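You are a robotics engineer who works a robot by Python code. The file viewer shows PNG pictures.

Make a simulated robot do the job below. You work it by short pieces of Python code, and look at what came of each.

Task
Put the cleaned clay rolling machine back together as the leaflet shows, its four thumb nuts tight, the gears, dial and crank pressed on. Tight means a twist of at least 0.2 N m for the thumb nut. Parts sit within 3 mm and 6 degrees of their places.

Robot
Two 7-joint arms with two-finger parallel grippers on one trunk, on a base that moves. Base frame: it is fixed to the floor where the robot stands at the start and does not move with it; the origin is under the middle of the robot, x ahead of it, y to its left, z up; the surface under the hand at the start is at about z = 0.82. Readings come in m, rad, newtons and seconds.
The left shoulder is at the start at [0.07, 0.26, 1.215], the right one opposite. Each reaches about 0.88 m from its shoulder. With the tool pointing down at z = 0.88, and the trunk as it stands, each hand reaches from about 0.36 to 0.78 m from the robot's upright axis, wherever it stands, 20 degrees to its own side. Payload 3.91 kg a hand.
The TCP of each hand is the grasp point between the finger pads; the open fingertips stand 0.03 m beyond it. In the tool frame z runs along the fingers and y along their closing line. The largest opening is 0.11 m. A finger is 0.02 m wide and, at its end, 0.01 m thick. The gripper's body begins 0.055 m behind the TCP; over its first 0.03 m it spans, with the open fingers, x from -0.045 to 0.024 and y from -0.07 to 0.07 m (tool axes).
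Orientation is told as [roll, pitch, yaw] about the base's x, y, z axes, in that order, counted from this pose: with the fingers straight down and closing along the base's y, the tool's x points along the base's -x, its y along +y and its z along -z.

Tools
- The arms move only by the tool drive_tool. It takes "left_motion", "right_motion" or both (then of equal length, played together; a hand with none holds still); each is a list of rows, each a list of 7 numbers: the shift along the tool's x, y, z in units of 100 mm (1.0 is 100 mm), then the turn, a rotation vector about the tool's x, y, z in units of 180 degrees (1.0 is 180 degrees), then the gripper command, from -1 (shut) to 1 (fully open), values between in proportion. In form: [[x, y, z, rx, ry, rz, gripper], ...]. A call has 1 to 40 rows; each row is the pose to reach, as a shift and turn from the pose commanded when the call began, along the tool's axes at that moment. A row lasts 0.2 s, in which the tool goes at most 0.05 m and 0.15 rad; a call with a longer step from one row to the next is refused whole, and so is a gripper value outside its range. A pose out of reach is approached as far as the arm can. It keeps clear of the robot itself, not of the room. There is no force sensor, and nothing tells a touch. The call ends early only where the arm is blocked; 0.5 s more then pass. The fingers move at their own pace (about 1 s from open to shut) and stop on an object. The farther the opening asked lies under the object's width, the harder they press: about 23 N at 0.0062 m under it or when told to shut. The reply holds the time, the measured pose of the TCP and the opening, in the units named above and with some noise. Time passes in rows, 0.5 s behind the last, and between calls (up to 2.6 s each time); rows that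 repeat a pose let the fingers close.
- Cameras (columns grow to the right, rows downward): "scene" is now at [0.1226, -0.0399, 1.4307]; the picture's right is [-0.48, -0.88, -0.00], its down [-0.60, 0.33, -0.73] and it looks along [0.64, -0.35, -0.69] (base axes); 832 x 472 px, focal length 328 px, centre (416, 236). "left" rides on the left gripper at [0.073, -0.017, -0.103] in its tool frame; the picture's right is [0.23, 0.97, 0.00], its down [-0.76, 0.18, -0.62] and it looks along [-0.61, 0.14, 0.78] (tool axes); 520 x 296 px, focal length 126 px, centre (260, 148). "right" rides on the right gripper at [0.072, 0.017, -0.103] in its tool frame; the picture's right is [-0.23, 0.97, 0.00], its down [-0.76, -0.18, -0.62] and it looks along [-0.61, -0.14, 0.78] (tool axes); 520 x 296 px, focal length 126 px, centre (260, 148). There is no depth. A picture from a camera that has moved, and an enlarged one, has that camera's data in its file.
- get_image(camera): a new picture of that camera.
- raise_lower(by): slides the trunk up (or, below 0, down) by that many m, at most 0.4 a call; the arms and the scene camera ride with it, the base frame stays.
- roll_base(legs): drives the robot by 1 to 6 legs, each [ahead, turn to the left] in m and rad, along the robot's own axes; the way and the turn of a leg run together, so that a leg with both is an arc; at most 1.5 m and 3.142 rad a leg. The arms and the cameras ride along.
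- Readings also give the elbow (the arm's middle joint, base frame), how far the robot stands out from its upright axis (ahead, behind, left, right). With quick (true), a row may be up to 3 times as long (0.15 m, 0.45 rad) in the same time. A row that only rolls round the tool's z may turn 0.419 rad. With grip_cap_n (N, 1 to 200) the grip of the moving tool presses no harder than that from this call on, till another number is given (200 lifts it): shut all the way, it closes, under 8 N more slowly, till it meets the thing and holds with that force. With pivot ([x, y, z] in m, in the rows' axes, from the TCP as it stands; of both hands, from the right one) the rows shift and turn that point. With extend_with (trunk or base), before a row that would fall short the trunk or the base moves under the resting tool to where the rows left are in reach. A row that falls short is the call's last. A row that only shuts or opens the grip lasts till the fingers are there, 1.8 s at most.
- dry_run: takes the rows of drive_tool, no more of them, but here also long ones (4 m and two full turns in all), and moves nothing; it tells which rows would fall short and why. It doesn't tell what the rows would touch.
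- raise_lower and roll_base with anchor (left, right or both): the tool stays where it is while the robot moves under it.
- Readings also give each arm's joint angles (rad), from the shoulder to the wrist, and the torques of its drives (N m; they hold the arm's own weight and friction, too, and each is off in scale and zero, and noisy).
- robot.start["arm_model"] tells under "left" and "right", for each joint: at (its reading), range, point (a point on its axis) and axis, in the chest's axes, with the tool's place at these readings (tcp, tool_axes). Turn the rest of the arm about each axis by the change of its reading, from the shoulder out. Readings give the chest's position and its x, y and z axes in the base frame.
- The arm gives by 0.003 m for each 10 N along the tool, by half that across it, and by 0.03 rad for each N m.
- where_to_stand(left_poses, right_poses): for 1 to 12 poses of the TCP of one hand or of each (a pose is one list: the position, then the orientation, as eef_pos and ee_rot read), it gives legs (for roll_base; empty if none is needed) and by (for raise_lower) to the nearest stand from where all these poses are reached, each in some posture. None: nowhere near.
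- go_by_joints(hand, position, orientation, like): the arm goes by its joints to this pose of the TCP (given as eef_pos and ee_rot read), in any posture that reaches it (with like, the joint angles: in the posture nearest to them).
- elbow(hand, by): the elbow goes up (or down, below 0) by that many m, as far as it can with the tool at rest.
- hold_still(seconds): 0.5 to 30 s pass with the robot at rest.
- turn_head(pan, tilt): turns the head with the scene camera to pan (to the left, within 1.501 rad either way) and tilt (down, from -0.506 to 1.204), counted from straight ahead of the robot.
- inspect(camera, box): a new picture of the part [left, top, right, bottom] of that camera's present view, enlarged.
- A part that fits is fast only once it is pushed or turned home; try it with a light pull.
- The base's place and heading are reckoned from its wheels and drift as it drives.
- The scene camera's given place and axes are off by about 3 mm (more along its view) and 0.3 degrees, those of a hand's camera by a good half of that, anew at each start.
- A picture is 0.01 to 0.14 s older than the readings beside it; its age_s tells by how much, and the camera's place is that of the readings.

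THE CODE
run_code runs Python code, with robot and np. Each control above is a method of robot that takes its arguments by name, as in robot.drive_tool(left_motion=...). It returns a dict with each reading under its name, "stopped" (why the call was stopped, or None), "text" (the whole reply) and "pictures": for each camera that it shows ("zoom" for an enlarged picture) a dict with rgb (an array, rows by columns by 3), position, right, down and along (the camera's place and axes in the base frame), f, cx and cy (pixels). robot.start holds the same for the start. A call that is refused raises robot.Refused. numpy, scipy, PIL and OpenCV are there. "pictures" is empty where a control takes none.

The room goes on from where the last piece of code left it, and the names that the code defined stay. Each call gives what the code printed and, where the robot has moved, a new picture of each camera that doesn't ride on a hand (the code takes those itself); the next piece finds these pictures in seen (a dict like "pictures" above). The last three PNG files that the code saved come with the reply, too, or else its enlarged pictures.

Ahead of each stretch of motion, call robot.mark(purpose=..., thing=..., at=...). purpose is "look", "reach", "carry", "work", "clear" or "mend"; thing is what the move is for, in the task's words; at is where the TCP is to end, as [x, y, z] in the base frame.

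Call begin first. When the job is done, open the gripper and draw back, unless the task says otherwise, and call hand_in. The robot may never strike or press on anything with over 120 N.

Request:
begin()

```text
The code runs in /workdir/runs/start0.
time: 0.0
left_eef_pos: [0.3161, -0.0006, 1.1535]
left_ee_rot: [0.0, 0.0, 0.002]
left_gripper_width: 0.1101
left_joint angles: [2.299, 0.035, -1.564, 2.15, -1.143, 0.607, -2.457]
left_joint torques: [13.24, 4.61, 6.3, -2.7, -0.16, 0.07, -0.07]
left_elbow: [0.3527, 0.2432, 1.4651]
right_eef_pos: [0.353, -0.4165, 1.0793]
right_ee_rot: [-0.001, 0.0, 0.001]
right_gripper_width: 0.11
right_joint angles: [-0.309, 2.244, 0.312, 2.36, -1.045, 0.386, 2.679]
right_joint torques: [10.08, 11.18, 5.51, -2.33, 0.14, -0.1, 0.06]
right_elbow: [0.1744, -0.5498, 1.4369]
trunk travel left (down, up): [-0.725, 0.215]
robot x, y, heading: [-0.0028, 0.0003, 0.002]
stands out: [0.435, 0.284, 0.323, 0.633]
chest position: [-0.0013, -0.0012, 1.2156]
chest axes: [[1.0, 0.0, -0.0001], [0.0, 1.0, 0.0002], [0.0001, -0.0002, 1.0]]
head pan, tilt: [-0.501, 0.757]
at 0 s; pictures: scene
```

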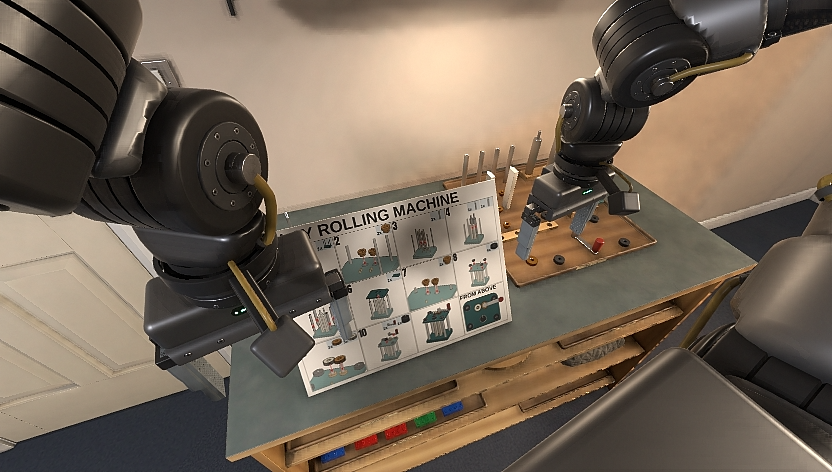

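```python
from PIL import Image
import json
print(robot.start.keys())
print(robot.start["arm_model"])
def save(p,name):
    Image.fromarray(np.asarray(p['rgb']).astype(np.uint8)).save(name)
r=robot.inspect(camera="scene",box=[270,170,530,400]); save(r['pictures']['zoom'],'z1.png')
print(r['text'])
for c in ['left','right']:
    r=robot.get_image(camera=c); p=r['pictures'][c]; save(p,c+'.png'); print({k:v for k,v in p.items() if k!='rgb'})
```

```text
dict_keys(['stopped', 'text', 'time', 'left_eef_pos', 'left_ee_rot', 'left_gripper_width', 'left_joint angles', 'left_joint torques', 'left_elbow', 'right_eef_pos', 'right_ee_rot', 'right_gripper_width', 'right_joint angles', 'right_joint torques', 'right_elbow', 'trunk travel left (down, up)', 'robot x, y, heading', 'stands out', 'chest position', 'chest axes', 'head pan, tilt', 'pictures', 'arm_model'])
{'left': {'at': [2.2979, 0.03526, -1.56399, 2.15025, -1.14354, 0.6079, -2.45795], 'range': [[-1.15192, 2.96706], [-0.40143, 2.56563], [-2.56563, 2.56563], [0.03491, 2.51327], [-1.46608, 1.46608], [-2.00713, 2.00713], [-3.00197, 3.00197]], 'point': [[0.0698, 0.188, 0.0], [0.0698, 0.2604, 0.0], [0.1546, 0.2644, 0.0754], [0.353, 0.2428, 0.2523], [0.2822, 0.0282, 0.1912], [0.3165, 0.0002, 0.1276], [0.3165, 0.0002, 0.0726]], 'axis': [[0.0, -1.0, 0.0002], [-0.6648, 0.0002, 0.747], [-0.7466, -0.0355, -0.6644], [0.6649, -0.0069, -0.7469], [-0.6367, 0.5175, -0.5716], [0.6309, 0.7759, -0.0003], [-0.0003, 0.0006, 1.0]], 'slides': [False, False, False, False, False, False, False], 'tcp': [0.3166, 0.0001, -0.0624], 'tool_axes': [[-1.0, -0.0009, -0.0003], [-0.0009, 1.0, -0.0006], [0.0003, -0.0006, -1.0]]}, 'right': {'at': [-0.3084, 2.24484, 0.31241, 2.36003, -1.0458, 0.38572, 2.67873], 'range': [[-1.15192, 2.96706], [-0.40143, 2.56563],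 [-2.56563, 2.56563], [0.03491, 2.51327], [-1.46608, 1.46608], [-2.00713, 2.00713], [-3.00197, 3.00197]], 'point': [[0.0698, -0.1875, 0.0001], [0.0698, -0.2599, 0.0001], [0.0913, -0.3486, 0.0677], [0.1719, -0.5495, 0.2234], [0.3265, -0.4023, 0.1273], [0.3526, -0.4154, 0.0554], [0.3526, -0.4154, 0.0004]], 'axis': [[0.0, -1.0, 0.0002], [-0.9529, 0.0001, 0.3034], [0.1894, -0.7812, 0.5949], [-0.0673, 0.5941, 0.8015], [0.8288, -0.4141, 0.3765], [0.447, 0.8945, -0.0002], [0.0001, -0.0003, -1.0]], 'slides': [False, False, False, False, False, False, False], 'tcp': [0.3526, -0.4155, -0.1346], 'tool_axes': [[-1.0, 0.0006, -0.0001], [0.0006, 1.0, -0.0003], [0.0001, -0.0003, -1.0]]}}
2.05 times; it has an f, cx and cy of its own
{'position': array([ 0.2434, -0.0174,  1.2551]), 'right': array([-2.276e-01,  9.737e-01, -2.000e-04]), 'down': array([0.7619, 0.1782, 0.6226]), 'along': array([ 0.6063,  0.1416, -0.7825]), 'f': 126.2, 'cx': 260.0, 'cy': 148.0, 'age_s': 0.041}
{'position': array([ 0.2809, -0.3994,  1.1848]), 'right': array([ 2.269e-01,  9.739e-01, -9.000e-04]), 'down': array([ 0.7613, -0.1768,  0.6239]), 'along': array([ 0.6075, -0.1422, -0.7814]), 'f': 126.2, 'cx': 260.0, 'cy': 148.0, 'age_s': 0.035}
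at 0 s; pictures: z1.png, left.png, right.png
```

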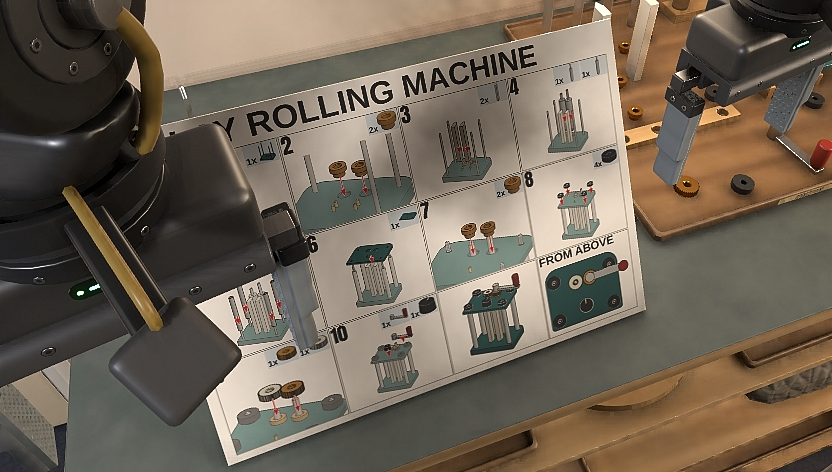

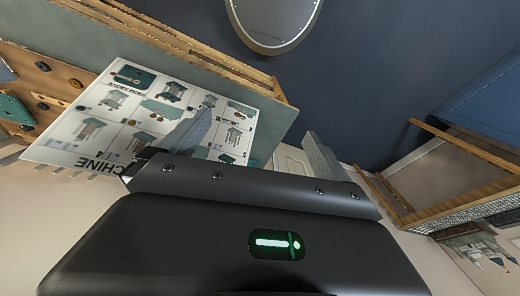

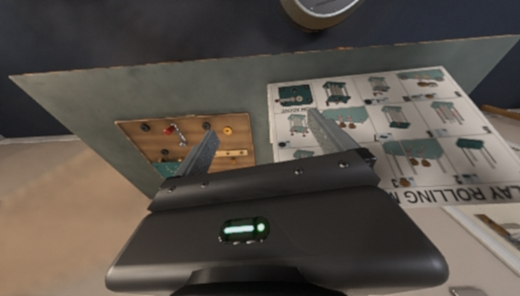

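```python
def zoom(cam,box,name):
    r=robot.inspect(camera=cam,box=list(box)); p=r['pictures']['zoom']; save(p,name); return p
zoom('scene',[320,205,450,285],'z1.png')
zoom('scene',[400,185,520,265],'z2.png')
zoom('scene',[400,245,520,315],'z3.png')
```

```text
at 0 s; pictures: z1.png, z2.png, z3.png
```

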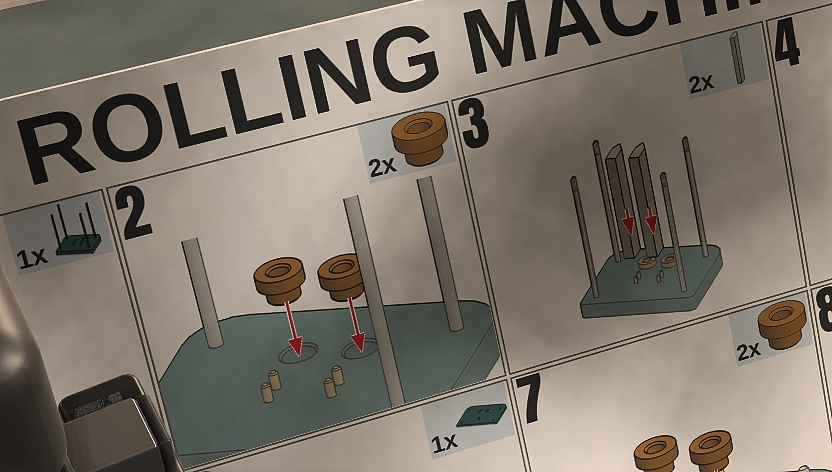

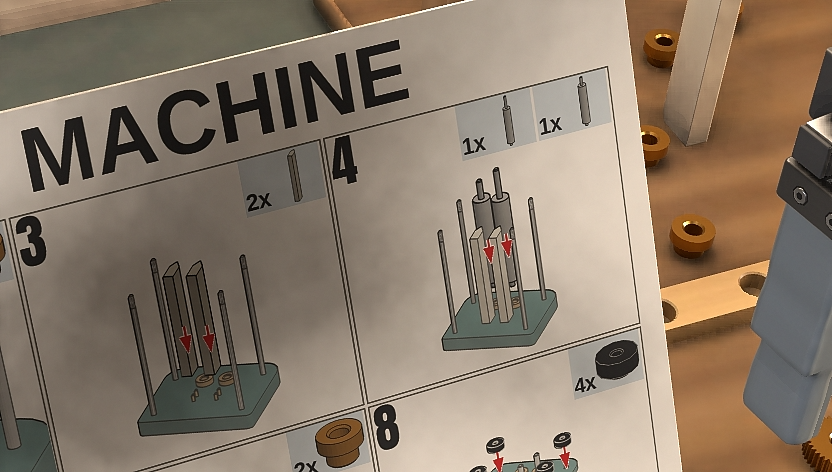

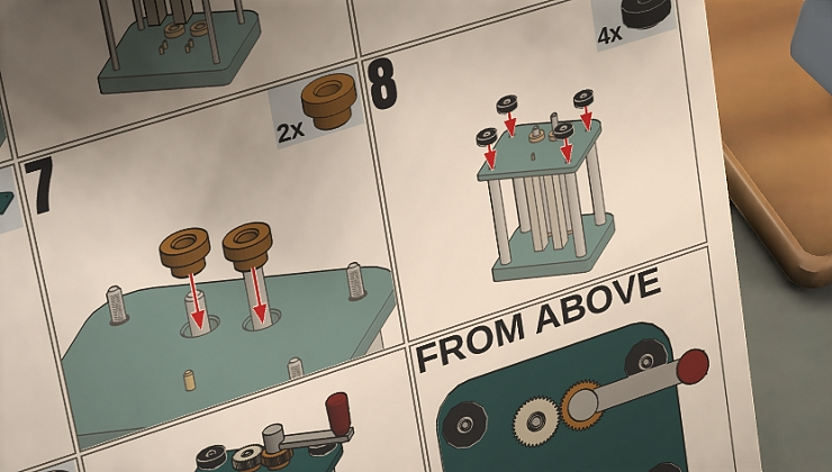

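```python
zoom('scene',[400,280,520,355],'z1.png')
zoom('scene',[295,320,425,395],'z2.png')
zoom('scene',[295,260,425,345],'z3.png')
```

```text
at 0 s; pictures: z1.png, z2.png, z3.png
```

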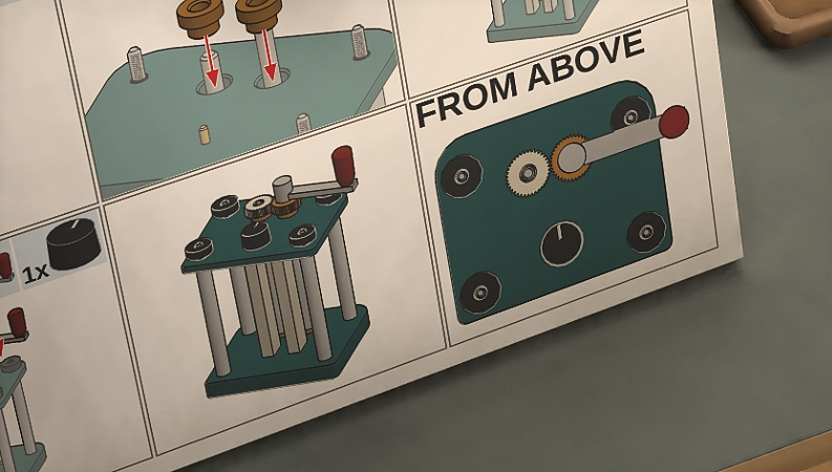

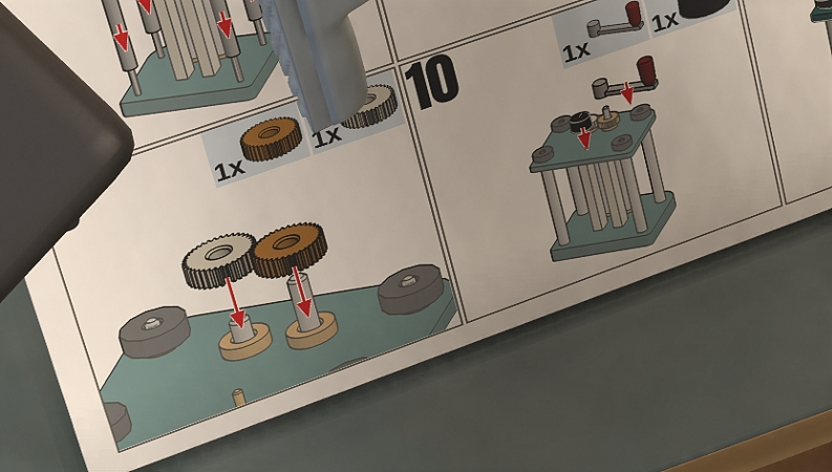

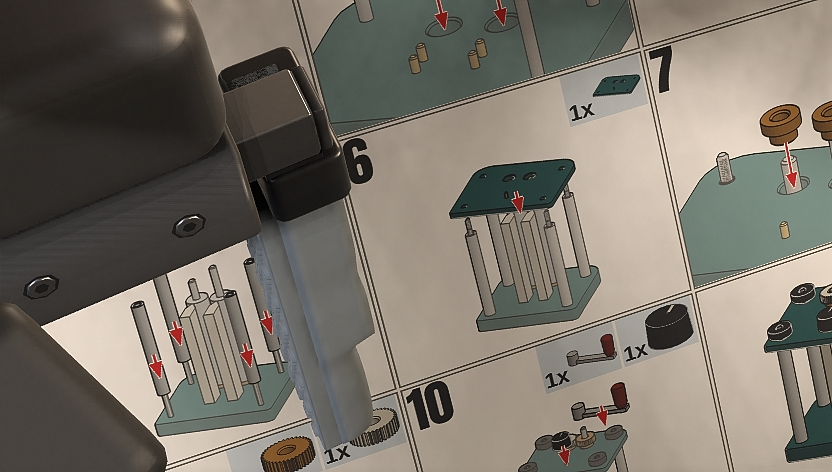

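```python
zoom('scene',[440,120,680,300],'z1.png')
zoom('scene',[440,120,580,220],'z2.png')
zoom('right',[100,90,280,190],'z3.png')
```

```text
at 0 s; pictures: z1.png, z2.png, z3.png
```

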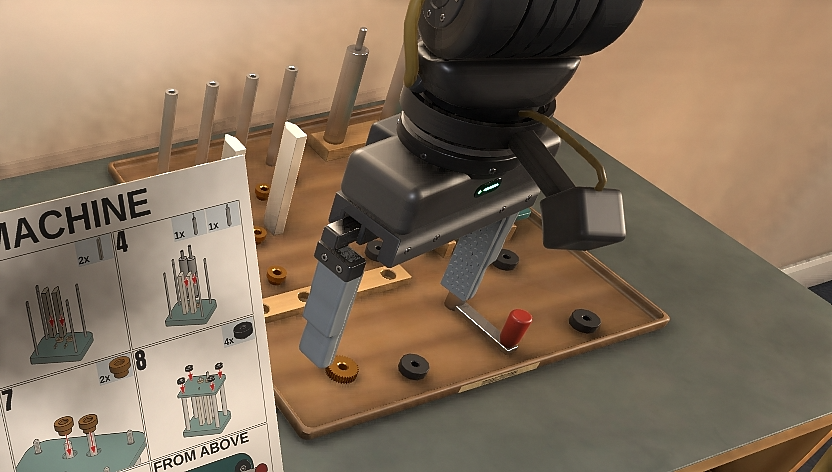

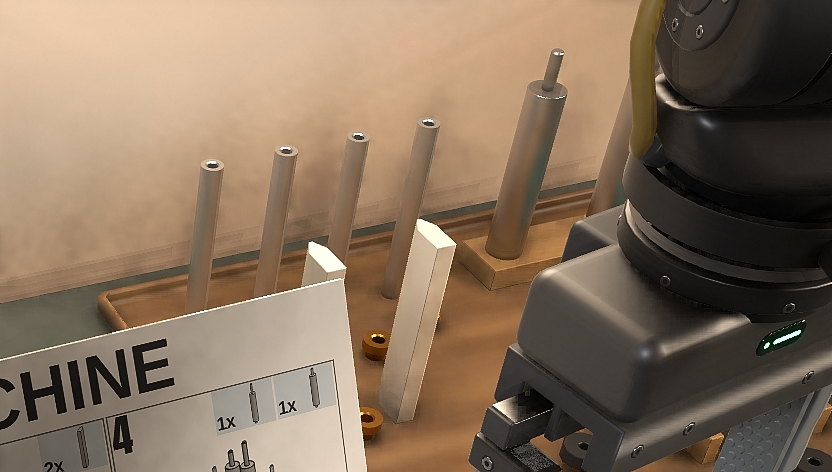

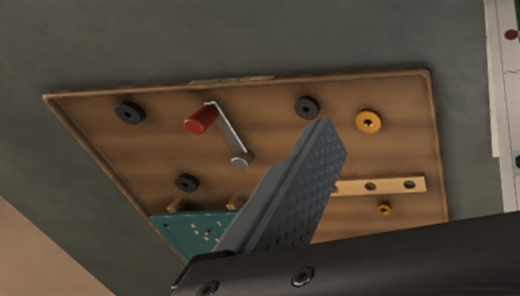

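```python
def ray(p,u,v):
    d=np.array(p['along'])+np.array(p['right'])*(u-p['cx'])/p['f']+np.array(p['down'])*(v-p['cy'])/p['f']
    return np.array(p['position']),d/np.linalg.norm(d)
def bp(p,u,v,z):
    o,d=ray(p,u,v); return o+d*(z-o[2])/d[2]
def proj(p,X):
    X=np.asarray(X,float)-np.array(p['position']); 
    return np.stack([p['cx']+p['f']*(X@np.array(p['right']))/(X@np.array(p['along'])),p['cy']+p['f']*(X@np.array(p['down']))/(X@np.array(p['along']))],-1)
np.set_printoptions(precision=4,suppress=True,linewidth=160)
S0=robot.get_image(camera='scene')['pictures']['scene']
for n,(u,v) in dict(tblFL=(226,459),tblFR=(757,263),tblBR=(615,168),tblBL=(235,335),trayFL=(518,287),trayFR=(657,242),trayBL=(443,182),leafBL=(307,397),leafBR=(511,321),gear=(532,261),nut=(559,260),nut2=(624,242)).items():
    print(n,bp(S0,u,v,0.82))
zoom('scene',[230,170,370,250],'z1.png')
zoom('left',[0,40,220,180],'z2.png')
zoom('right',[250,50,520,210],'z3.png')
```

```text
tblFL [0.3841 0.1585 0.82  ]
tblFR [ 0.1957 -1.0483  0.82  ]
tblBR [ 0.6594 -1.1202  0.82  ]
tblBL [0.6081 0.1185 0.82  ]
trayFL [ 0.424  -0.4751  0.82  ]
trayFR [ 0.3617 -0.9005  0.82  ]
trayBL [ 0.8731 -0.5511  0.82  ]
leafBL [0.4159 0.0214 0.82  ]
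leafBR [ 0.3616 -0.4007  0.82  ]
gear [ 0.4698 -0.5611  0.82  ]
nut [ 0.4398 -0.623   0.82  ]
nut2 [ 0.4038 -0.8236  0.82  ]
at 0 s; pictures: z1.png, z2.png, z3.png
```

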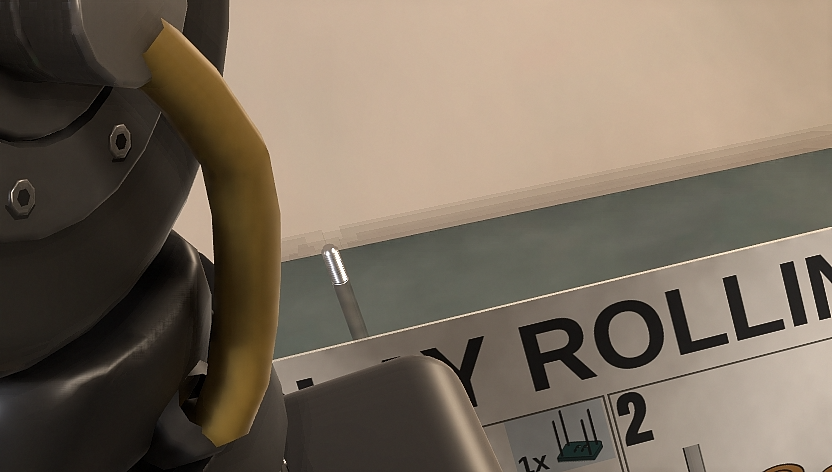

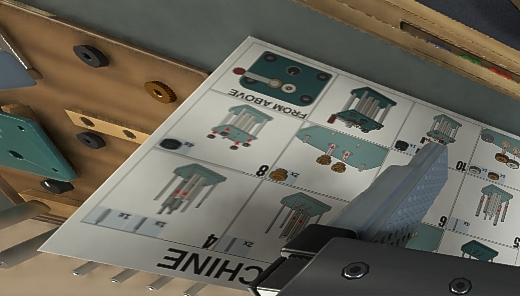

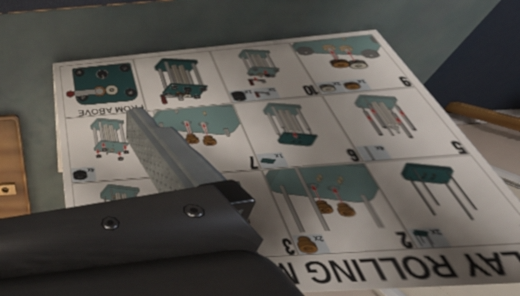

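```python
import time
def tri(obs):
    A=np.zeros((3,3));b=np.zeros(3)
    for p,u,v in obs:
        o,d=ray(p,u,v); M=np.eye(3)-np.outer(d,d); A+=M;b+=M@o
    X=np.linalg.solve(A,b)
    return X,[float(np.linalg.norm(np.cross(X-ray(p,u,v)[0],ray(p,u,v)[1]))) for p,u,v in obs]
L0=robot.get_image(camera='left')['pictures']['left']; R0=robot.get_image(camera='right')['pictures']['right']
print('leaf TR',tri([(S0,495,180),(L0,39*220/520,40+251*220/520)]))
print('leaf BR',tri([(S0,511,321),(L0,249*220/520,40+37*220/520),(R0,250+54*270/520,50+4+63*270/520)]))
print('gear',tri([(S0,532,261),(L0,160*220/520,40+8+91*220/520)]))
for z in [0.95,1.0,1.05]: print(z,bp(S0,285.6,212,z))
for z in [0.93,0.95,0.97]: print(z,bp(S0,466,156,z),bp(S0,512,147,z))
Image.fromarray(L0['rgb']).resize((1560,888),Image.LANCZOS).save('z1.png')
Image.fromarray(R0['rgb']).resize((1560,888),Image.LANCZOS).save('z2.png')
```

```text
leaf TR (array([ 0.4884, -0.4116,  1.0838]), [0.013068708855272537, 0.013068708855272414])
leaf BR (array([ 0.3478, -0.3753,  0.8745]), [0.00835189435064336, 0.005849082682095601, 0.010163638267887767])
gear (array([ 0.4443, -0.5182,  0.8725]), [0.003735744361383191, 0.00373574436138309])
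0.95 [ 0.7842 -0.058   0.95  ]
1.0 [ 0.7154 -0.0561  1.    ]
1.05 [ 0.6466 -0.0543  1.05  ]
0.93 [ 0.8213 -0.5924  0.93  ] [ 0.7979 -0.7498  0.93  ]
0.95 [ 0.7934 -0.5703  0.95  ] [ 0.7709 -0.7214  0.95  ]
0.97 [ 0.7655 -0.5482  0.97  ] [ 0.7439 -0.6931  0.97  ]
at 0 s; pictures: z1.png, z2.png
```

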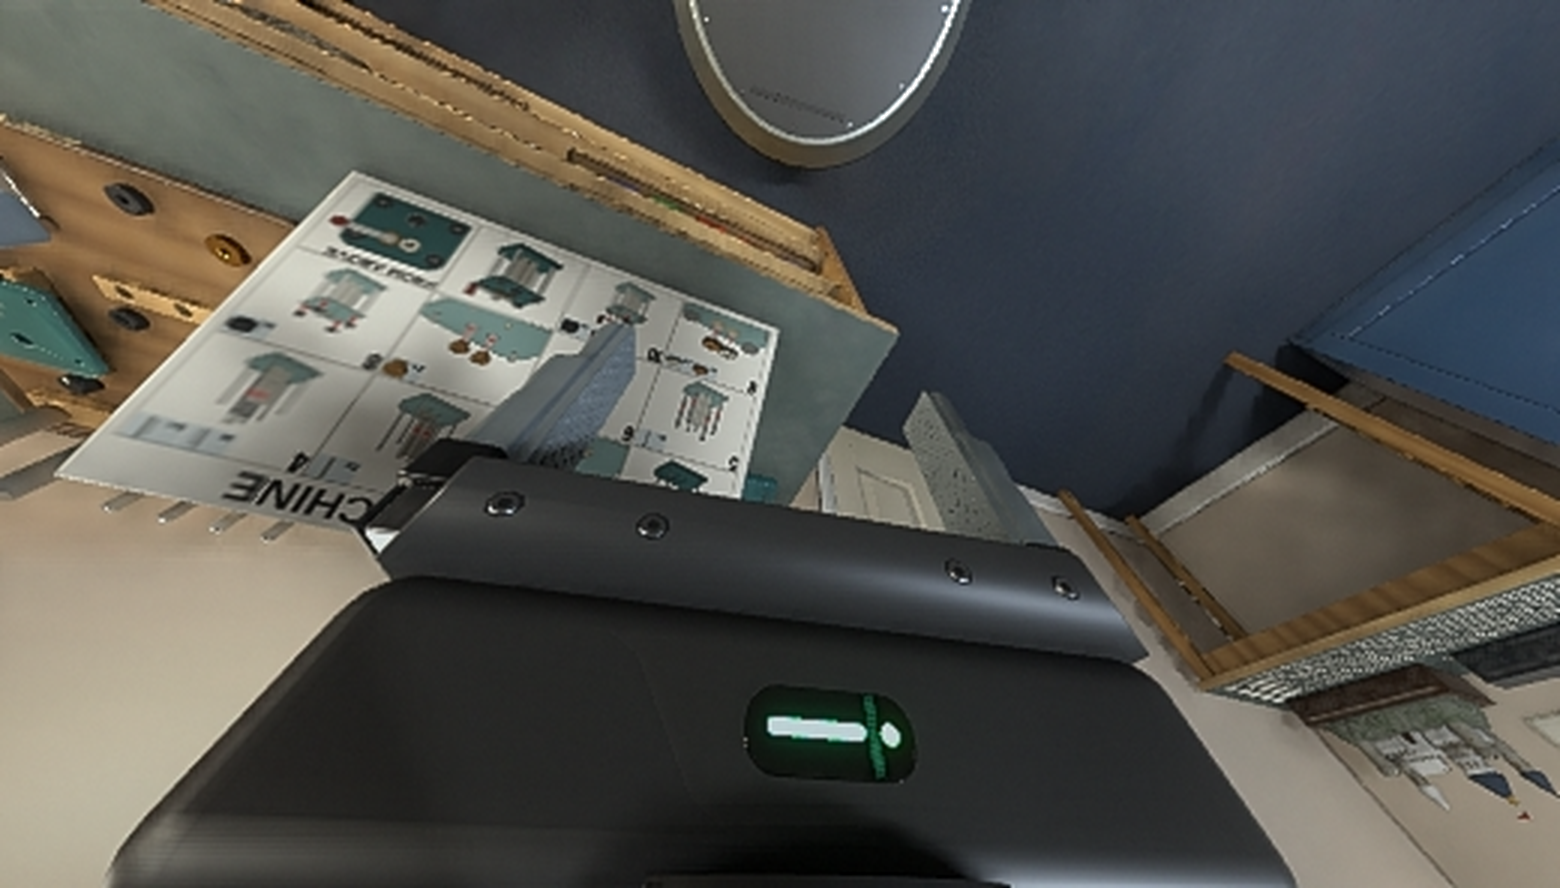

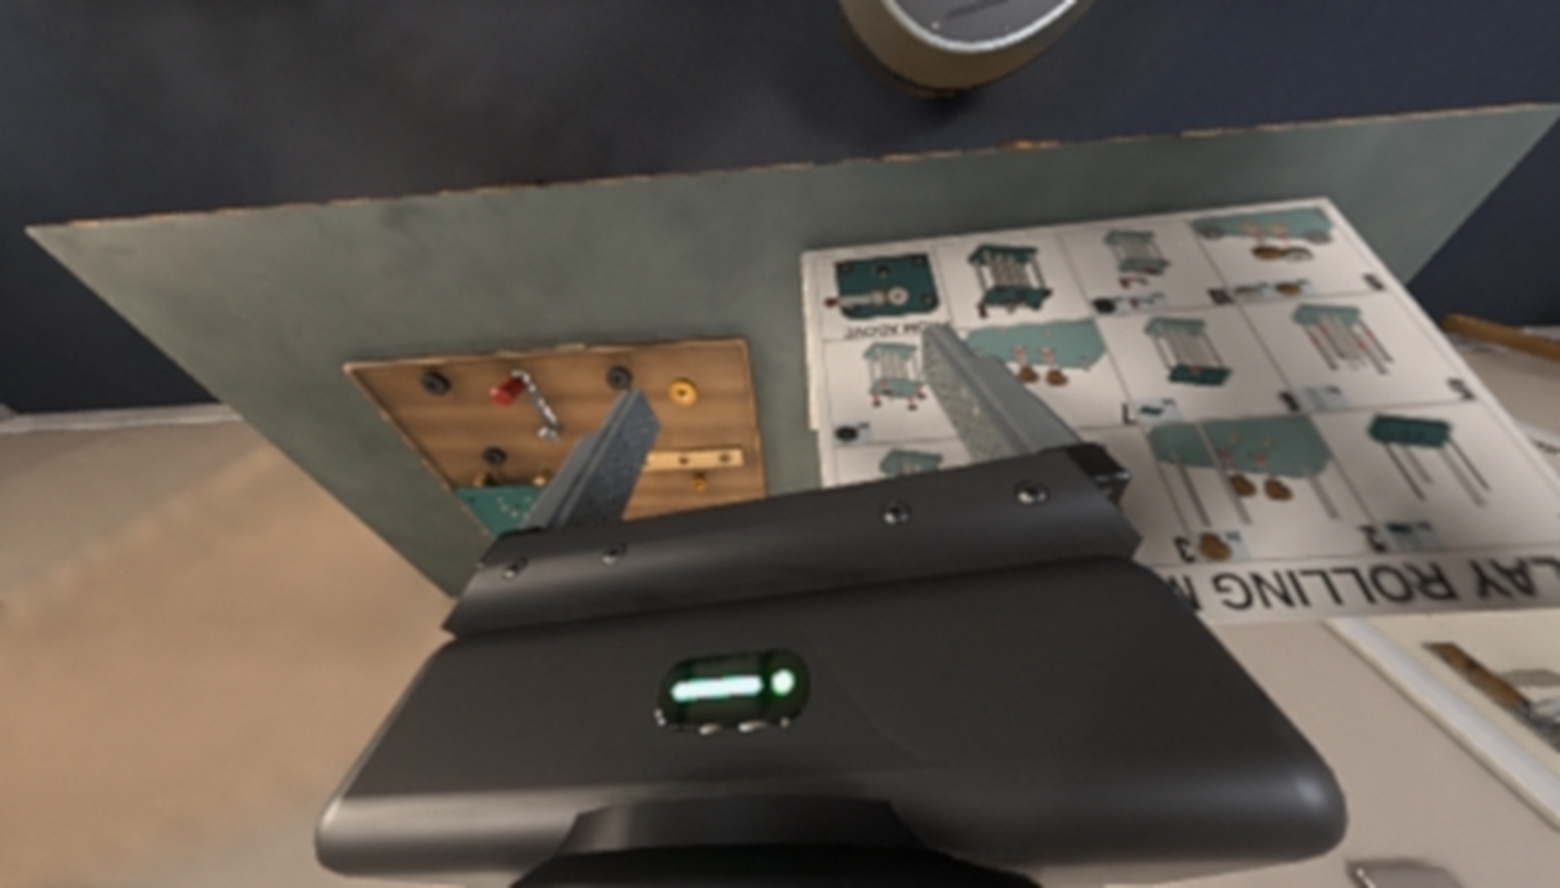

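```python
def l(u,v): return (L0,u/3,v/3)
def rr(u,v): return (R0,u/3,v/3)
def s(u,v): return (S0,u,v)
for n,o in dict(tblFL=[s(226,459),l(897,330)],tblFR=[s(757,263),rr(27,230)],leafBR=[s(511,321),l(355,170),rr(803,252)],leafBL=[s(307,397),l(778,328),rr(1327,198)],leafTR=[s(495,180),l(57,473)],gear=[s(532,261),l(228,250),rr(682,391)],nut=[s(559,260),l(128,198),rr(619,377)],nut2=[s(624,242),rr(434,383)],trayFL=[s(518,287),rr(747,338)],trayFR=[s(657,242),rr(345,365)],tube1=[s(466,156),l(110,507)],tube4=[s(512,147),l(268,537)],tube1b=[s(466,156),l(268,537)],tube4b=[s(512,147),l(110,507)]).items():
    X,e=tri(o); print(n,X,np.round(e,4))
print(bp(L0,760/3,478/3,0.83),bp(L0,776/3,482/3,0.83))
zoom('left',[215,130,305,180],'z1.png')
```

```text
tblFL [0.3778 0.1532 0.8327] [0.0014 0.0014]
tblFR [ 0.1941 -1.0305  0.8273] [0.003 0.003]
leafBR [ 0.3566 -0.397   0.8244] [0.0031 0.0047 0.0015]
leafBL [0.4129 0.02   0.8232] [0.0017 0.0034 0.002 ]
leafTR [ 0.5049 -0.4192  1.0832] [0.0025 0.0025]
gear [ 0.4602 -0.5503  0.8297] [0.0036 0.0048 0.0013]
nut [ 0.4265 -0.604   0.8368] [0.0042 0.0054 0.0012]
nut2 [ 0.378  -0.7512  0.8762] [0.0002 0.0002]
trayFL [ 0.4173 -0.4645  0.8349] [0.0006 0.0006]
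trayFR [ 0.35   -0.8548  0.8493] [0.0026 0.0026]
tube1 [ 0.5198 -0.3701  1.1171] [0.024 0.024]
tube4 [ 0.988  -0.8655  0.8127] [0.0584 0.0584]
tube1b [ 0.7846 -0.568   0.9508] [0.005 0.005]
tube4b [ 0.7581 -0.7136  0.9533] [0.0054 0.0054]
[0.6452 0.0447 0.83  ] [0.6479 0.0707 0.83  ]
at 0 s; pictures: z1.png
```

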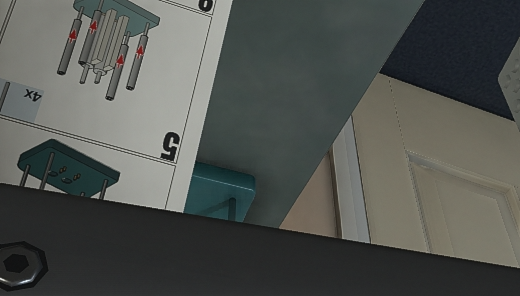

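```python
r=robot.get_image(camera='left'); print(r.keys()); print(r['text'])
for i in range(4):
    p=robot.get_image(camera='left')['pictures']['left']; print(p['position'],p['along'],p['right'])
print([m for m in dir(robot) if not m.startswith('_')])
r=robot.dry_run(left_motion=[[-3.3,0.8,-0.1,0,0,0,1]]); print(r)
import os; print(os.cpu_count())
```

```text
dict_keys(['stopped', 'text', 'taken', 'pictures'])
taken
[ 0.2434 -0.0174  1.2551] [ 0.6063  0.1416 -0.7825] [-0.2276  0.9737 -0.0002]
[ 0.2434 -0.0174  1.2551] [ 0.6063  0.1416 -0.7825] [-0.2276  0.9737 -0.0002]
[ 0.2434 -0.0174  1.2551] [ 0.6063  0.1416 -0.7825] [-0.2276  0.9737 -0.0002]
[ 0.2434 -0.0174  1.2551] [ 0.6063  0.1416 -0.7825] [-0.2276  0.9737 -0.0002]
['Refused', 'start']
{'stopped': None, 'text': 'left hand would fall short: row 1 (row 1: joint 3, 7 at its end (1 is at the shoulder); short by 0.09 m and 0.0 rad; another posture of the arm reaches the last pose; with extend_with the robot looks for a place from which the rows are in reach)', 'left hand would fall short': 'row 1 (row 1: joint 3, 7 at its end (1 is at the shoulder); short by 0.09 m and 0.0 rad; another posture of the arm reaches the last pose; with extend_with the robot looks for a place from which the rows are in reach)', 'pictures': {}}
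2
at 0 s; pictures: scene
```

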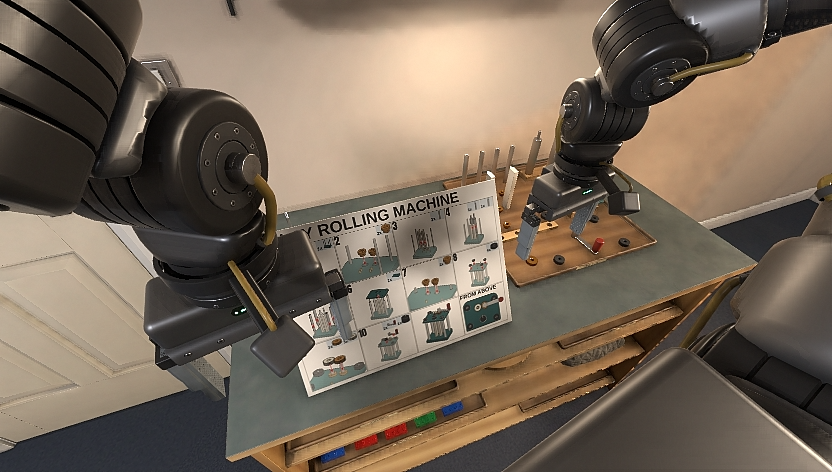

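```python
lib=r'''
import numpy as np
from scipy.spatial.transform import Rotation as Rot, Slerp
from scipy.optimize import least_squares
from PIL import Image, ImageDraw
R0T=np.diag([-1.,1.,-1.])
def Rz(a): return Rot.from_rotvec([0,0,a]).as_matrix()
def Ry(a): return Rot.from_rotvec([0,a,0]).as_matrix()
def Rx(a): return Rot.from_rotvec([a,0,0]).as_matrix()
def rpy2R(rpy): return Rot.from_euler('xyz',rpy).as_matrix()@R0T
def R2rpy(R): return Rot.from_matrix(R@R0T.T).as_euler('xyz')
def rodr(a,t):
    K=np.array([[0,-a[2],a[1]],[a[2],0,-a[0]],[-a[1],a[0],0]]); return np.eye(3)+np.sin(t)*K+(1-np.cos(t))*K@K
class Arm:
    def __init__(s,m):
        s.q0=np.array(m['at']); s.rng=np.array(m['range']); s.P=np.array(m['point']); s.A=np.array(m['axis']); s.A/=np.linalg.norm(s.A,axis=1)[:,None]
        s.tcp=np.array(m['tcp']); s.R=Rot.from_matrix(np.array(m['tool_axes']).T).as_matrix()
    def fk(s,q):
        R=np.eye(3); t=np.zeros(3); P=[];A=[]
        for i in range(7):
            p=R@s.P[i]+t; a=R@s.A[i]; P.append(p);A.append(a)
            Q=rodr(a,q[i]-s.q0[i]); R=Q@R; t=Q@(t-p)+p
        return R@s.tcp+t,R@s.R,np.array(P),np.array(A)
    def jac(s,q):
        x,R,P,A=s.fk(q); return np.vstack([np.cross(A,x-P).T,A.T])
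    def ik(s,x,R,q,it=60,marg=0.03):
        q=np.array(q,float)
        for k in range(it):
            xx,RR,P,A=s.fk(q); e=np.r_[x-xx,0.3*Rot.from_matrix(R@RR.T).as_rotvec()]
            if np.linalg.norm(e)<1e-5: break
            J=np.vstack([np.cross(A,xx-P).T,0.3*A.T])
            free=np.ones(7,bool)
            for _ in range(3):
                Jf=J*free; dq=Jf.T@np.linalg.solve(Jf@Jf.T+2e-4*np.eye(6),e)
                bad=((q<=s.rng[:,0]+marg+1e-9)&(dq<0))|((q>=s.rng[:,1]-marg-1e-9)&(dq>0))
                if not bad.any(): break
                free&=~bad
            n=np.abs(dq).max()
            if n>0.3: dq*=0.3/n
            q=np.clip(q+dq,s.rng[:,0]+marg,s.rng[:,1]-marg)
        return q,np.linalg.norm(e)
'''
open('lib0.py','w').write(lib); exec(lib)
ARM={h:Arm(robot.start['arm_model'][h]) for h in ['left','right']}
for h in ARM:
    x,R,P,A=ARM[h].fk(np.zeros(7)); print(h,x,'\n',R,'\n',P,'\n',A)
rng=np.random.default_rng(0)
def sols(h,x,R,n=40):
    out=[]
    for i in range(n):
        q,e=ARM[h].ik(x,R,rng.uniform(ARM[h].rng[:,0],ARM[h].rng[:,1]))
        if e<1e-3: out.append(q)
    return out
for q in sols('left',np.array([0.62,0.08,-0.06]),R0T,30): print(q, ARM['left'].fk(q)[2][3])
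```

```text
left [ 0.07    0.2603 -0.878 ] 
 [[-1.      0.0001  0.0001]
 [ 0.0001  1.     -0.0002]
 [-0.0001 -0.0002 -1.    ]] 
 [[ 0.0698  0.188   0.    ]
 [ 0.0698  0.2604 -0.    ]
 [ 0.0698  0.2604 -0.1136]
 [ 0.1008  0.2604 -0.3784]
 [ 0.0698  0.2603 -0.6105]
 [ 0.0698  0.2604 -0.688 ]
 [ 0.0699  0.2603 -0.743 ]] 
 [[ 0.     -1.      0.0002]
 [ 1.      0.0001  0.0001]
 [-0.0001  0.0001  1.    ]
 [-0.0001 -1.      0.0002]
 [ 1.     -0.0001  0.0001]
 [-0.0001 -1.      0.0002]
 [-0.0001  0.0002  1.    ]]
right [ 0.0701 -0.2602 -0.878 ] 
 [[-1.      0.0001  0.0003]
 [ 0.0001  1.     -0.0002]
 [-0.0003 -0.0002 -1.    ]] 
 [[ 0.0698 -0.1875  0.0001]
 [ 0.0698 -0.2599  0.0001]
 [ 0.0698 -0.26   -0.1135]
 [ 0.1009 -0.26   -0.3783]
 [ 0.07   -0.2601 -0.6103]
 [ 0.07   -0.2601 -0.688 ]
 [ 0.0701 -0.2601 -0.743 ]] 
 [[ 0.     -1.      0.0002]
 [-1.      0.     -0.0002]
 [ 0.0002 -0.0002 -1.    ]
 [-0.0001 -1.      0.0003]
 [-1.      0.0001 -0.0002]
 [-0.0001 -1.      0.0003]
 [ 0.0003 -0.0002 -1.    ]]
[ 2.2171 -0.1067 -2.3707  1.0695 -1.1099  0.9645  2.7073] [0.3817 0.1986 0.2075]
[ 2.1938 -0.1039 -2.3212  1.0324 -1.1987  0.9355  2.6423] [0.3859 0.1986 0.2011]
at 0 s; pictures: none, as the robot has not moved
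```

```python
lib1=r'''
CMD={}   # commanded pose per hand: (x,R,grip)
LAST={}
def g_of(w): return float(np.clip(w/0.055-1,-1,1))
def row(x0,R0,x,R,g):
    return list(R0.T@(x-x0)/0.1)+list(Rot.from_matrix(R0.T@R).as_rotvec()/np.pi)+[float(g)]
def interp(way,dmax=0.04,amax=0.12,rollmax=None):
    # way: list of (x,R,g); straight pieces
    out=[]
    for (xa,Ra,ga),(xb,Rb,gb) in zip(way[:-1],way[1:]):
        rv=Rot.from_matrix(Ra.T@Rb).as_rotvec()
        n=max(1,int(np.ceil(max(np.linalg.norm(xb-xa)/dmax,np.linalg.norm(rv)/amax)-1e-6)))
        for k in range(1,n+1):
            t=k/n; out.append((xa+(xb-xa)*t,Ra@Rot.from_rotvec(rv*t).as_matrix(),ga+(gb-ga)*t))
    return out
def rows_of(h,poses):
    x0,R0,_=CMD[h]; return [row(x0,R0,*p) for p in poses]
def dry(h,poses):
    r=robot.dry_run(**{h+'_motion':rows_of(h,poses)}); return r['text']
'''
open('lib1.py','w').write(lib1); exec(lib1)
CMD['left']=(np.array([0.316,0.0,1.1525]),R0T.copy(),1.0)
CMD['right']=(np.array([0.3526,-0.4162,1.0815]),R0T.copy(),1.0)
for pos,yaw,pit in [([0.60,0.12,1.15],-0.5,-0.2),([0.60,0.12,1.15],-0.5,0),([0.62,0.10,1.15],0.3,-0.2),([0.60,0.15,1.12],-0.7,-0.4),([0.62,0.12,1.12],-0.6,-0.4),([0.66,0.06,1.13],-0.3,-0.3),([0.66,0.06,1.13],0.0,-0.3),([0.55,0.12,1.15],0.0,-0.3)]:
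    R=Rz(yaw)@Ry(pit)@R0T
    P=interp([CMD['left'],(np.array(pos),R,1)])
    print(pos,yaw,pit,dry('left',P))
    q=np.array(robot.start['left_joint angles'])
    for x,RR,g in P: q,e=ARM['left'].ik(x-np.array([0,0,1.215]),RR,q)
    print('   ',q,round(e,4))
```

```text
[0.6, 0.12, 1.15] -0.5 -0.2 left hand would fall short: row 5, 6, 7, 8 (row 5: joint 3, 7 at its end (1 is at the shoulder); short by 0.03 m and 0.052 rad; another posture of the arm reaches the last pose; with extend_with the robot looks for a place from which the rows are in reach)
    [ 2.5891 -0.0898 -2.5356  1.8629 -0.3759  0.4362 -2.972 ] 0.145
[0.6, 0.12, 1.15] -0.5 0 left hand would fall short: row 5, 6, 7, 8 (row 5: joint 3, 7 at its end (1 is at the shoulder); short by 0.035 m and 0.052 rad; another posture of the arm reaches the last pose; with extend_with the robot looks for a place from which the rows are in reach)
    [ 2.5449 -0.0888 -2.5356  1.7332 -0.3405  0.7142 -2.972 ] 0.1581
[0.62, 0.1, 1.15] 0.3 -0.2 every row is in reach
    [ 2.3544 -0.0568 -2.4816  1.3967 -0.7837  0.7232 -2.9667] 0.0
[0.6, 0.15, 1.12] -0.7 -0.4 left hand would fall short: row 5, 6, 7, 8, 9 (row 5: joint 3, 7 at its end (1 is at the shoulder); short by 0.035 m and 0.087 rad; another posture of the arm reaches the last pose; with extend_with the robot looks for a place from which the rows are in reach)
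    [ 2.5797 -0.124  -2.5356  2.1498 -0.4575 -0.0984 -2.972 ] 0.1854
[0.62, 0.12, 1.12] -0.6 -0.4 left hand would fall short: row 5, 6, 7, 8, 9 (row 5: joint 3, 7 at its end (1 is at the shoulder); short by 0.021 m and 0.052 rad; another posture of the arm reaches the last pose; with extend_with the robot looks for a place from which the rows are in reach)
    [ 2.5434 -0.1276 -2.5356  1.9915 -0.4302  0.0441 -2.972 ] 0.1607
[0.66, 0.06, 1.13] -0.3 -0.3 left hand would fall short: row 6, 7, 8, 9 (row 6: joint 3, 7 at its end (1 is at the shoulder); short by 0.009 m and 0.017 rad; another posture of the arm reaches the last pose; with extend_with the robot looks for a place from which the rows are in reach)
    [ 2.4178 -0.1456 -2.5356  1.5894 -0.4368  0.4309 -2.972 ] 0.0988
[0.66, 0.06, 1.13] 0.0 -0.3 left hand would fall short: row 8, 9 (row 8: joint 3, 7 at its end (1 is at the shoulder); short by 0.011 m and 0.0 rad; another posture of the arm reaches the last pose; with extend_with the robot looks for a place from which the rows are in reach)
    [ 2.3469 -0.1356 -2.5356  1.4418 -0.5607  0.5372 -2.972 ] 0.0391
[0.55, 0.12, 1.15] 0.0 -0.3 every row is in reach
    [ 2.5687  0.0295 -2.5356  1.8699 -0.5286  0.4402 -2.972 ] 0.007
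at 0 s; pictures: scene
```

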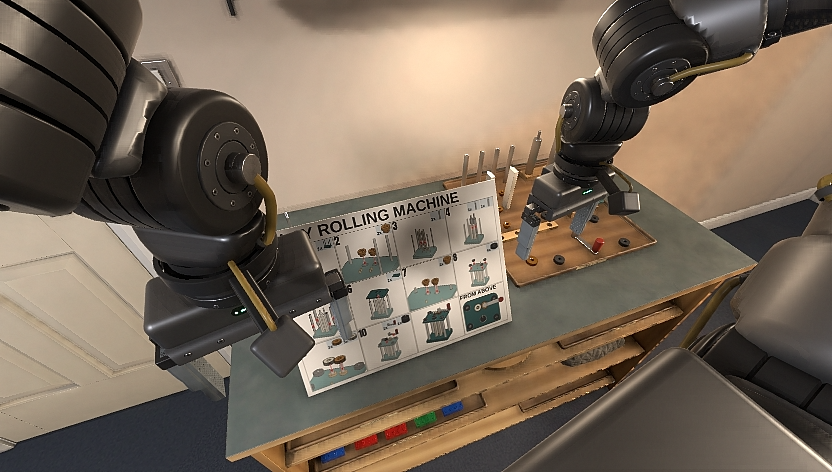

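```python
def cam_in_tool(p,x,R):
    return R.T@(p['position']-x),R.T@np.array([p['right'],p['down'],p['along']]).T
CT={'left':(np.array([0.073,-0.017,-0.103]),cam_in_tool(L0,CMD['left'][0],R0T)[1]),'right':(np.array([0.072,0.017,-0.103]),cam_in_tool(R0,CMD['right'][0],R0T)[1])}
print(CT)
def fakecam(h,x,R):
    t,C=CT[h]; C=R@C
    return dict(position=x+R@t,right=C[:,0],down=C[:,1],along=C[:,2],f=126.2,cx=260,cy=148)
box=np.array([[x,y,z] for z in (0.84,1.0) for x,y in [(0.65,0.07),(0.77,0.05),(0.75,-0.07),(0.63,-0.05)]])
ims=[]
for pos,yaw,pit in [([0.62,0.10,1.15],0.3,-0.2),([0.68,0.06,1.15],0.35,-0.3),([0.68,0.03,1.15],0.3,-0.2),([0.70,0.08,1.14],0.45,-0.4)]:
    R=Rz(yaw)@Ry(pit)@R0T
    P=interp([CMD['left'],(np.array(pos),R,1)])
    print(pos,yaw,pit,dry('left',P)[:100])
    c=fakecam('left',np.array(pos),R); print(c['position'])
    im=Image.fromarray(L0['rgb']); d=ImageDraw.Draw(im); uv=proj(c,box)
    d.line([tuple(uv[i]) for i in [0,1,2,3,0]],fill='red'); d.line([tuple(uv[i]) for i in [4,5,6,7,4]],fill='yellow')
    ims.append(np.array(im))
Image.fromarray(np.vstack([np.hstack(ims[:2]),np.hstack(ims[2:])])).save('z1.png')
```

```text
{'left': (array([ 0.073, -0.017, -0.103]), array([[ 0.2276, -0.7619, -0.6063],
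       [ 0.9737,  0.1782,  0.1416],
       [ 0.0002, -0.6226,  0.7825]])), 'right': (array([ 0.072,  0.017, -0.103]), array([[-0.2269, -0.7613, -0.6075],
       [ 0.9739, -0.1768, -0.1422],
       [ 0.0009, -0.6239,  0.7814]]))}
[0.62, 0.1, 1.15] 0.3 -0.2 every row is in reach
[0.5371 0.0566 1.2364]
[0.68, 0.06, 1.15] 0.35 -0.3 every row is in reach
[0.5917 0.0097 1.2268]
[0.68, 0.03, 1.15] 0.3 -0.2 left hand would fall short: row 10 (row 10: joint 3, 7 at its end (1 is at the shoulder); short by 0
[ 0.5971 -0.0134  1.2364]
[0.7, 0.08, 1.14] 0.45 -0.4 every row is in reach
[0.6107 0.018  1.2064]
at 0 s; pictures: scene, z1.png
```

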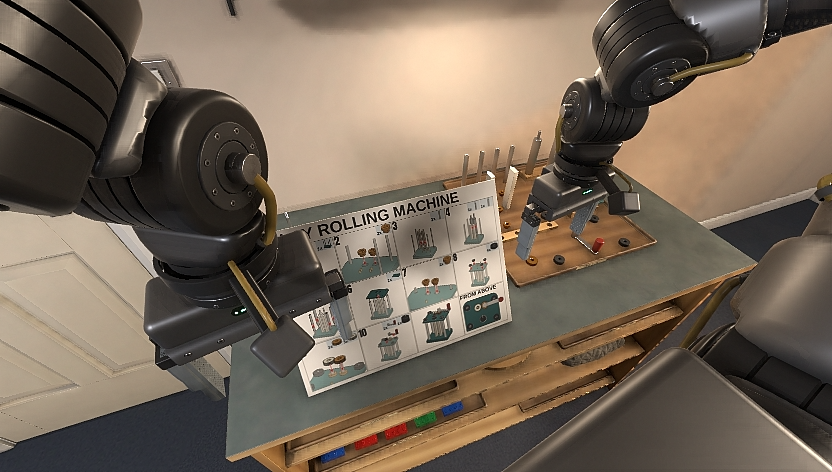

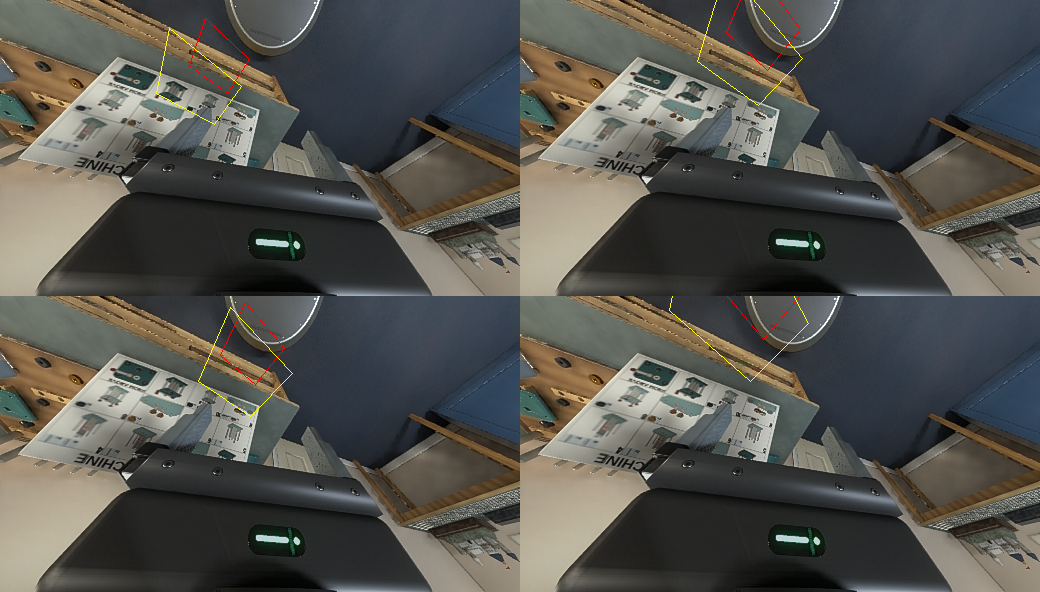

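```python
lib2=r'''
LOG=[]
def drive(left=None,right=None,show=True,**kw):
    a={}
    if left is not None and right is not None:
        n=max(len(left),len(right)); left=list(left)+[left[-1]]*(n-len(left)); right=list(right)+[right[-1]]*(n-len(right))
    if left is not None: a['left_motion']=rows_of('left',left)
    if right is not None: a['right_motion']=rows_of('right',right)
    r=robot.drive_tool(**a,**kw)
    for h,P in (('left',left),('right',right)):
        if P is not None: CMD[h]=(np.array(P[-1][0]),np.array(P[-1][1]),P[-1][2])
    LAST.clear(); LAST.update(r); LOG.append(({h:CMD[h] for h in CMD},{k:v for k,v in r.items() if k!='pictures'}))
    if r['stopped']: print('STOPPED',r['stopped'],r['text'])
    if show:
        for h,P in (('left',left),('right',right)):
            if P is not None: report(h,r)
    return r
def campose(h):
    p=robot.get_image(camera=h)['pictures'][h]; t,C=CT[h]
    R=Rot.from_matrix(np.array([p['right'],p['down'],p['along']]).T@C.T).as_matrix()
    return p['position']-R@t,R,p
def report(h,r=None):
    r=r or LAST
    x,R,_=campose(h)
    print(h,'t',r['time'],'cmd',CMD[h][0],'read-cmd',(np.array(r[h+'_eef_pos'])-CMD[h][0])*1e3,'cam-cmd',(x-CMD[h][0])*1e3,'rot mrad',np.round(Rot.from_matrix(R@CMD[h][1].T).as_rotvec()*1e3,1),'w',r[h+'_gripper_width'])
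    print('   q',np.array(r[h+'_joint angles']),'tau',np.array(r[h+'_joint torques']),'chest',r['chest position'])
'''
open('lib2.py','w').write(lib2); exec(lib2)
pos=np.array([0.65,0.10,1.16]);R=Rz(0.36)@Ry(-0.15)@R0T
P=interp([CMD['left'],(pos,R,1)])
t=dry('left',P); print(t)
if 'every' in t:
    robot.mark(purpose='look',thing='base plate of the clay rolling machine',at=list(pos))
    r=drive(left=P); print(r['text']); print(r['pictures'].keys())
    L1=robot.get_image(camera='left')['pictures']['left']; Image.fromarray(L1['rgb']).resize((1040,592),Image.LANCZOS).save('z1.png')
    print(proj(L1,box))
```

```text
every row is in reach
left t 2.5 cmd [0.65 0.1  1.16] read-cmd [-0.7  2.6 -0.4] cam-cmd [-0.9897  2.5352  0.7332] rot mrad [-5.9 -4.5  1.5] w 0.1101
   q [ 2.288 -0.108 -2.541  1.169 -0.82   0.885 -3.032] tau [21.56  4.27  3.26 -4.3  -0.13 -0.04 -0.03] chest [-0.0006, 0.0023, 1.217]
time: 2.5
left_eef_pos: [0.6493, 0.1026, 1.1596]
left_ee_rot: [-0.009, -0.15, 0.364]
left_gripper_width: 0.1101
left_joint angles: [2.288, -0.108, -2.541, 1.169, -0.82, 0.885, -3.032]
left_joint torques: [21.56, 4.27, 3.26, -4.3, -0.13, -0.04, -0.03]
left_elbow: [0.3715, 0.2012, 1.4415]
right_eef_pos: [0.3526, -0.4161, 1.0796]
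right_ee_rot: [-0.001, 0.0, 0.001]
right_gripper_width: 0.11
right_joint angles: [-0.311, 2.244, 0.312, 2.36, -1.045, 0.384, 2.677]
right_joint torques: [9.89, 11.03, 5.51, -2.15, 0.17, -0.12, 0.1]
right_elbow: [0.1744, -0.5498, 1.4369]
left joints allow a turn about the tool's z of: [0.0, -6.283]
trunk travel left (down, up): [-0.725, 0.215]
robot x, y, heading: [-0.0028, 0.0003, 0.002]
stands out: [0.688, 0.284, 0.323, 0.632]
chest position: [-0.0006, 0.0023, 1.217]
chest axes: [[1.0, 0.0001, 0.0005], [-0.0001, 1.0, -0.0004], [-0.0005, 0.0004, 1.0]]
head pan, tilt: [-0.501, 0.757]
dict_keys([])
[[254.6078  52.8602]
 [229.3662  87.0227]
 [191.5825  54.7703]
 [212.9635   5.554 ]
 [248.2624  72.1391]
 [215.0479 114.6364]
 [156.0679  74.21  ]
 [177.1518   0.6092]]
at 2 s; pictures: scene, z1.png
```

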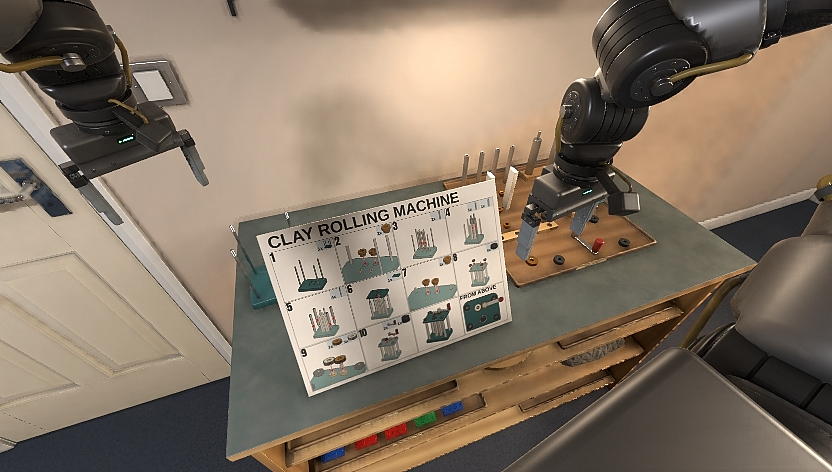

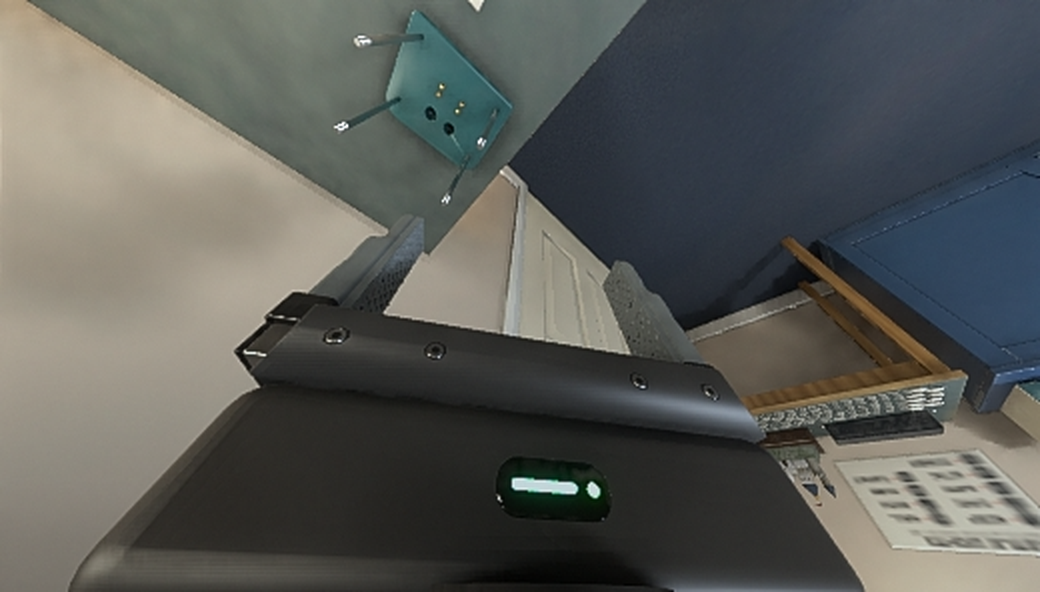

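```python
Z1=zoom('left',[180,10,266,59],'z1.png'); Z2=zoom('left',[185,45,271,94],'z2.png'); Z3=zoom('left',[155,0,275,110],'z3.png')
for z in (Z1,Z2,Z3): print(z['rgb'].shape,z['f'],z['cx'],z['cy'])
for n,z in (('z1',Z1),('z2',Z2),('z3',Z3)):
    im=Image.fromarray(z['rgb']); im.resize((im.width*2,im.height*2),Image.BICUBIC).save(n+'.png')
```

```text
(296, 520, 3) 762.2 483.5 833.6
(296, 520, 3) 762.2 453.3 622.2
(296, 520, 3) 339.5 381.1 398.3
at 2 s; pictures: z1.png, z2.png, z3.png
```

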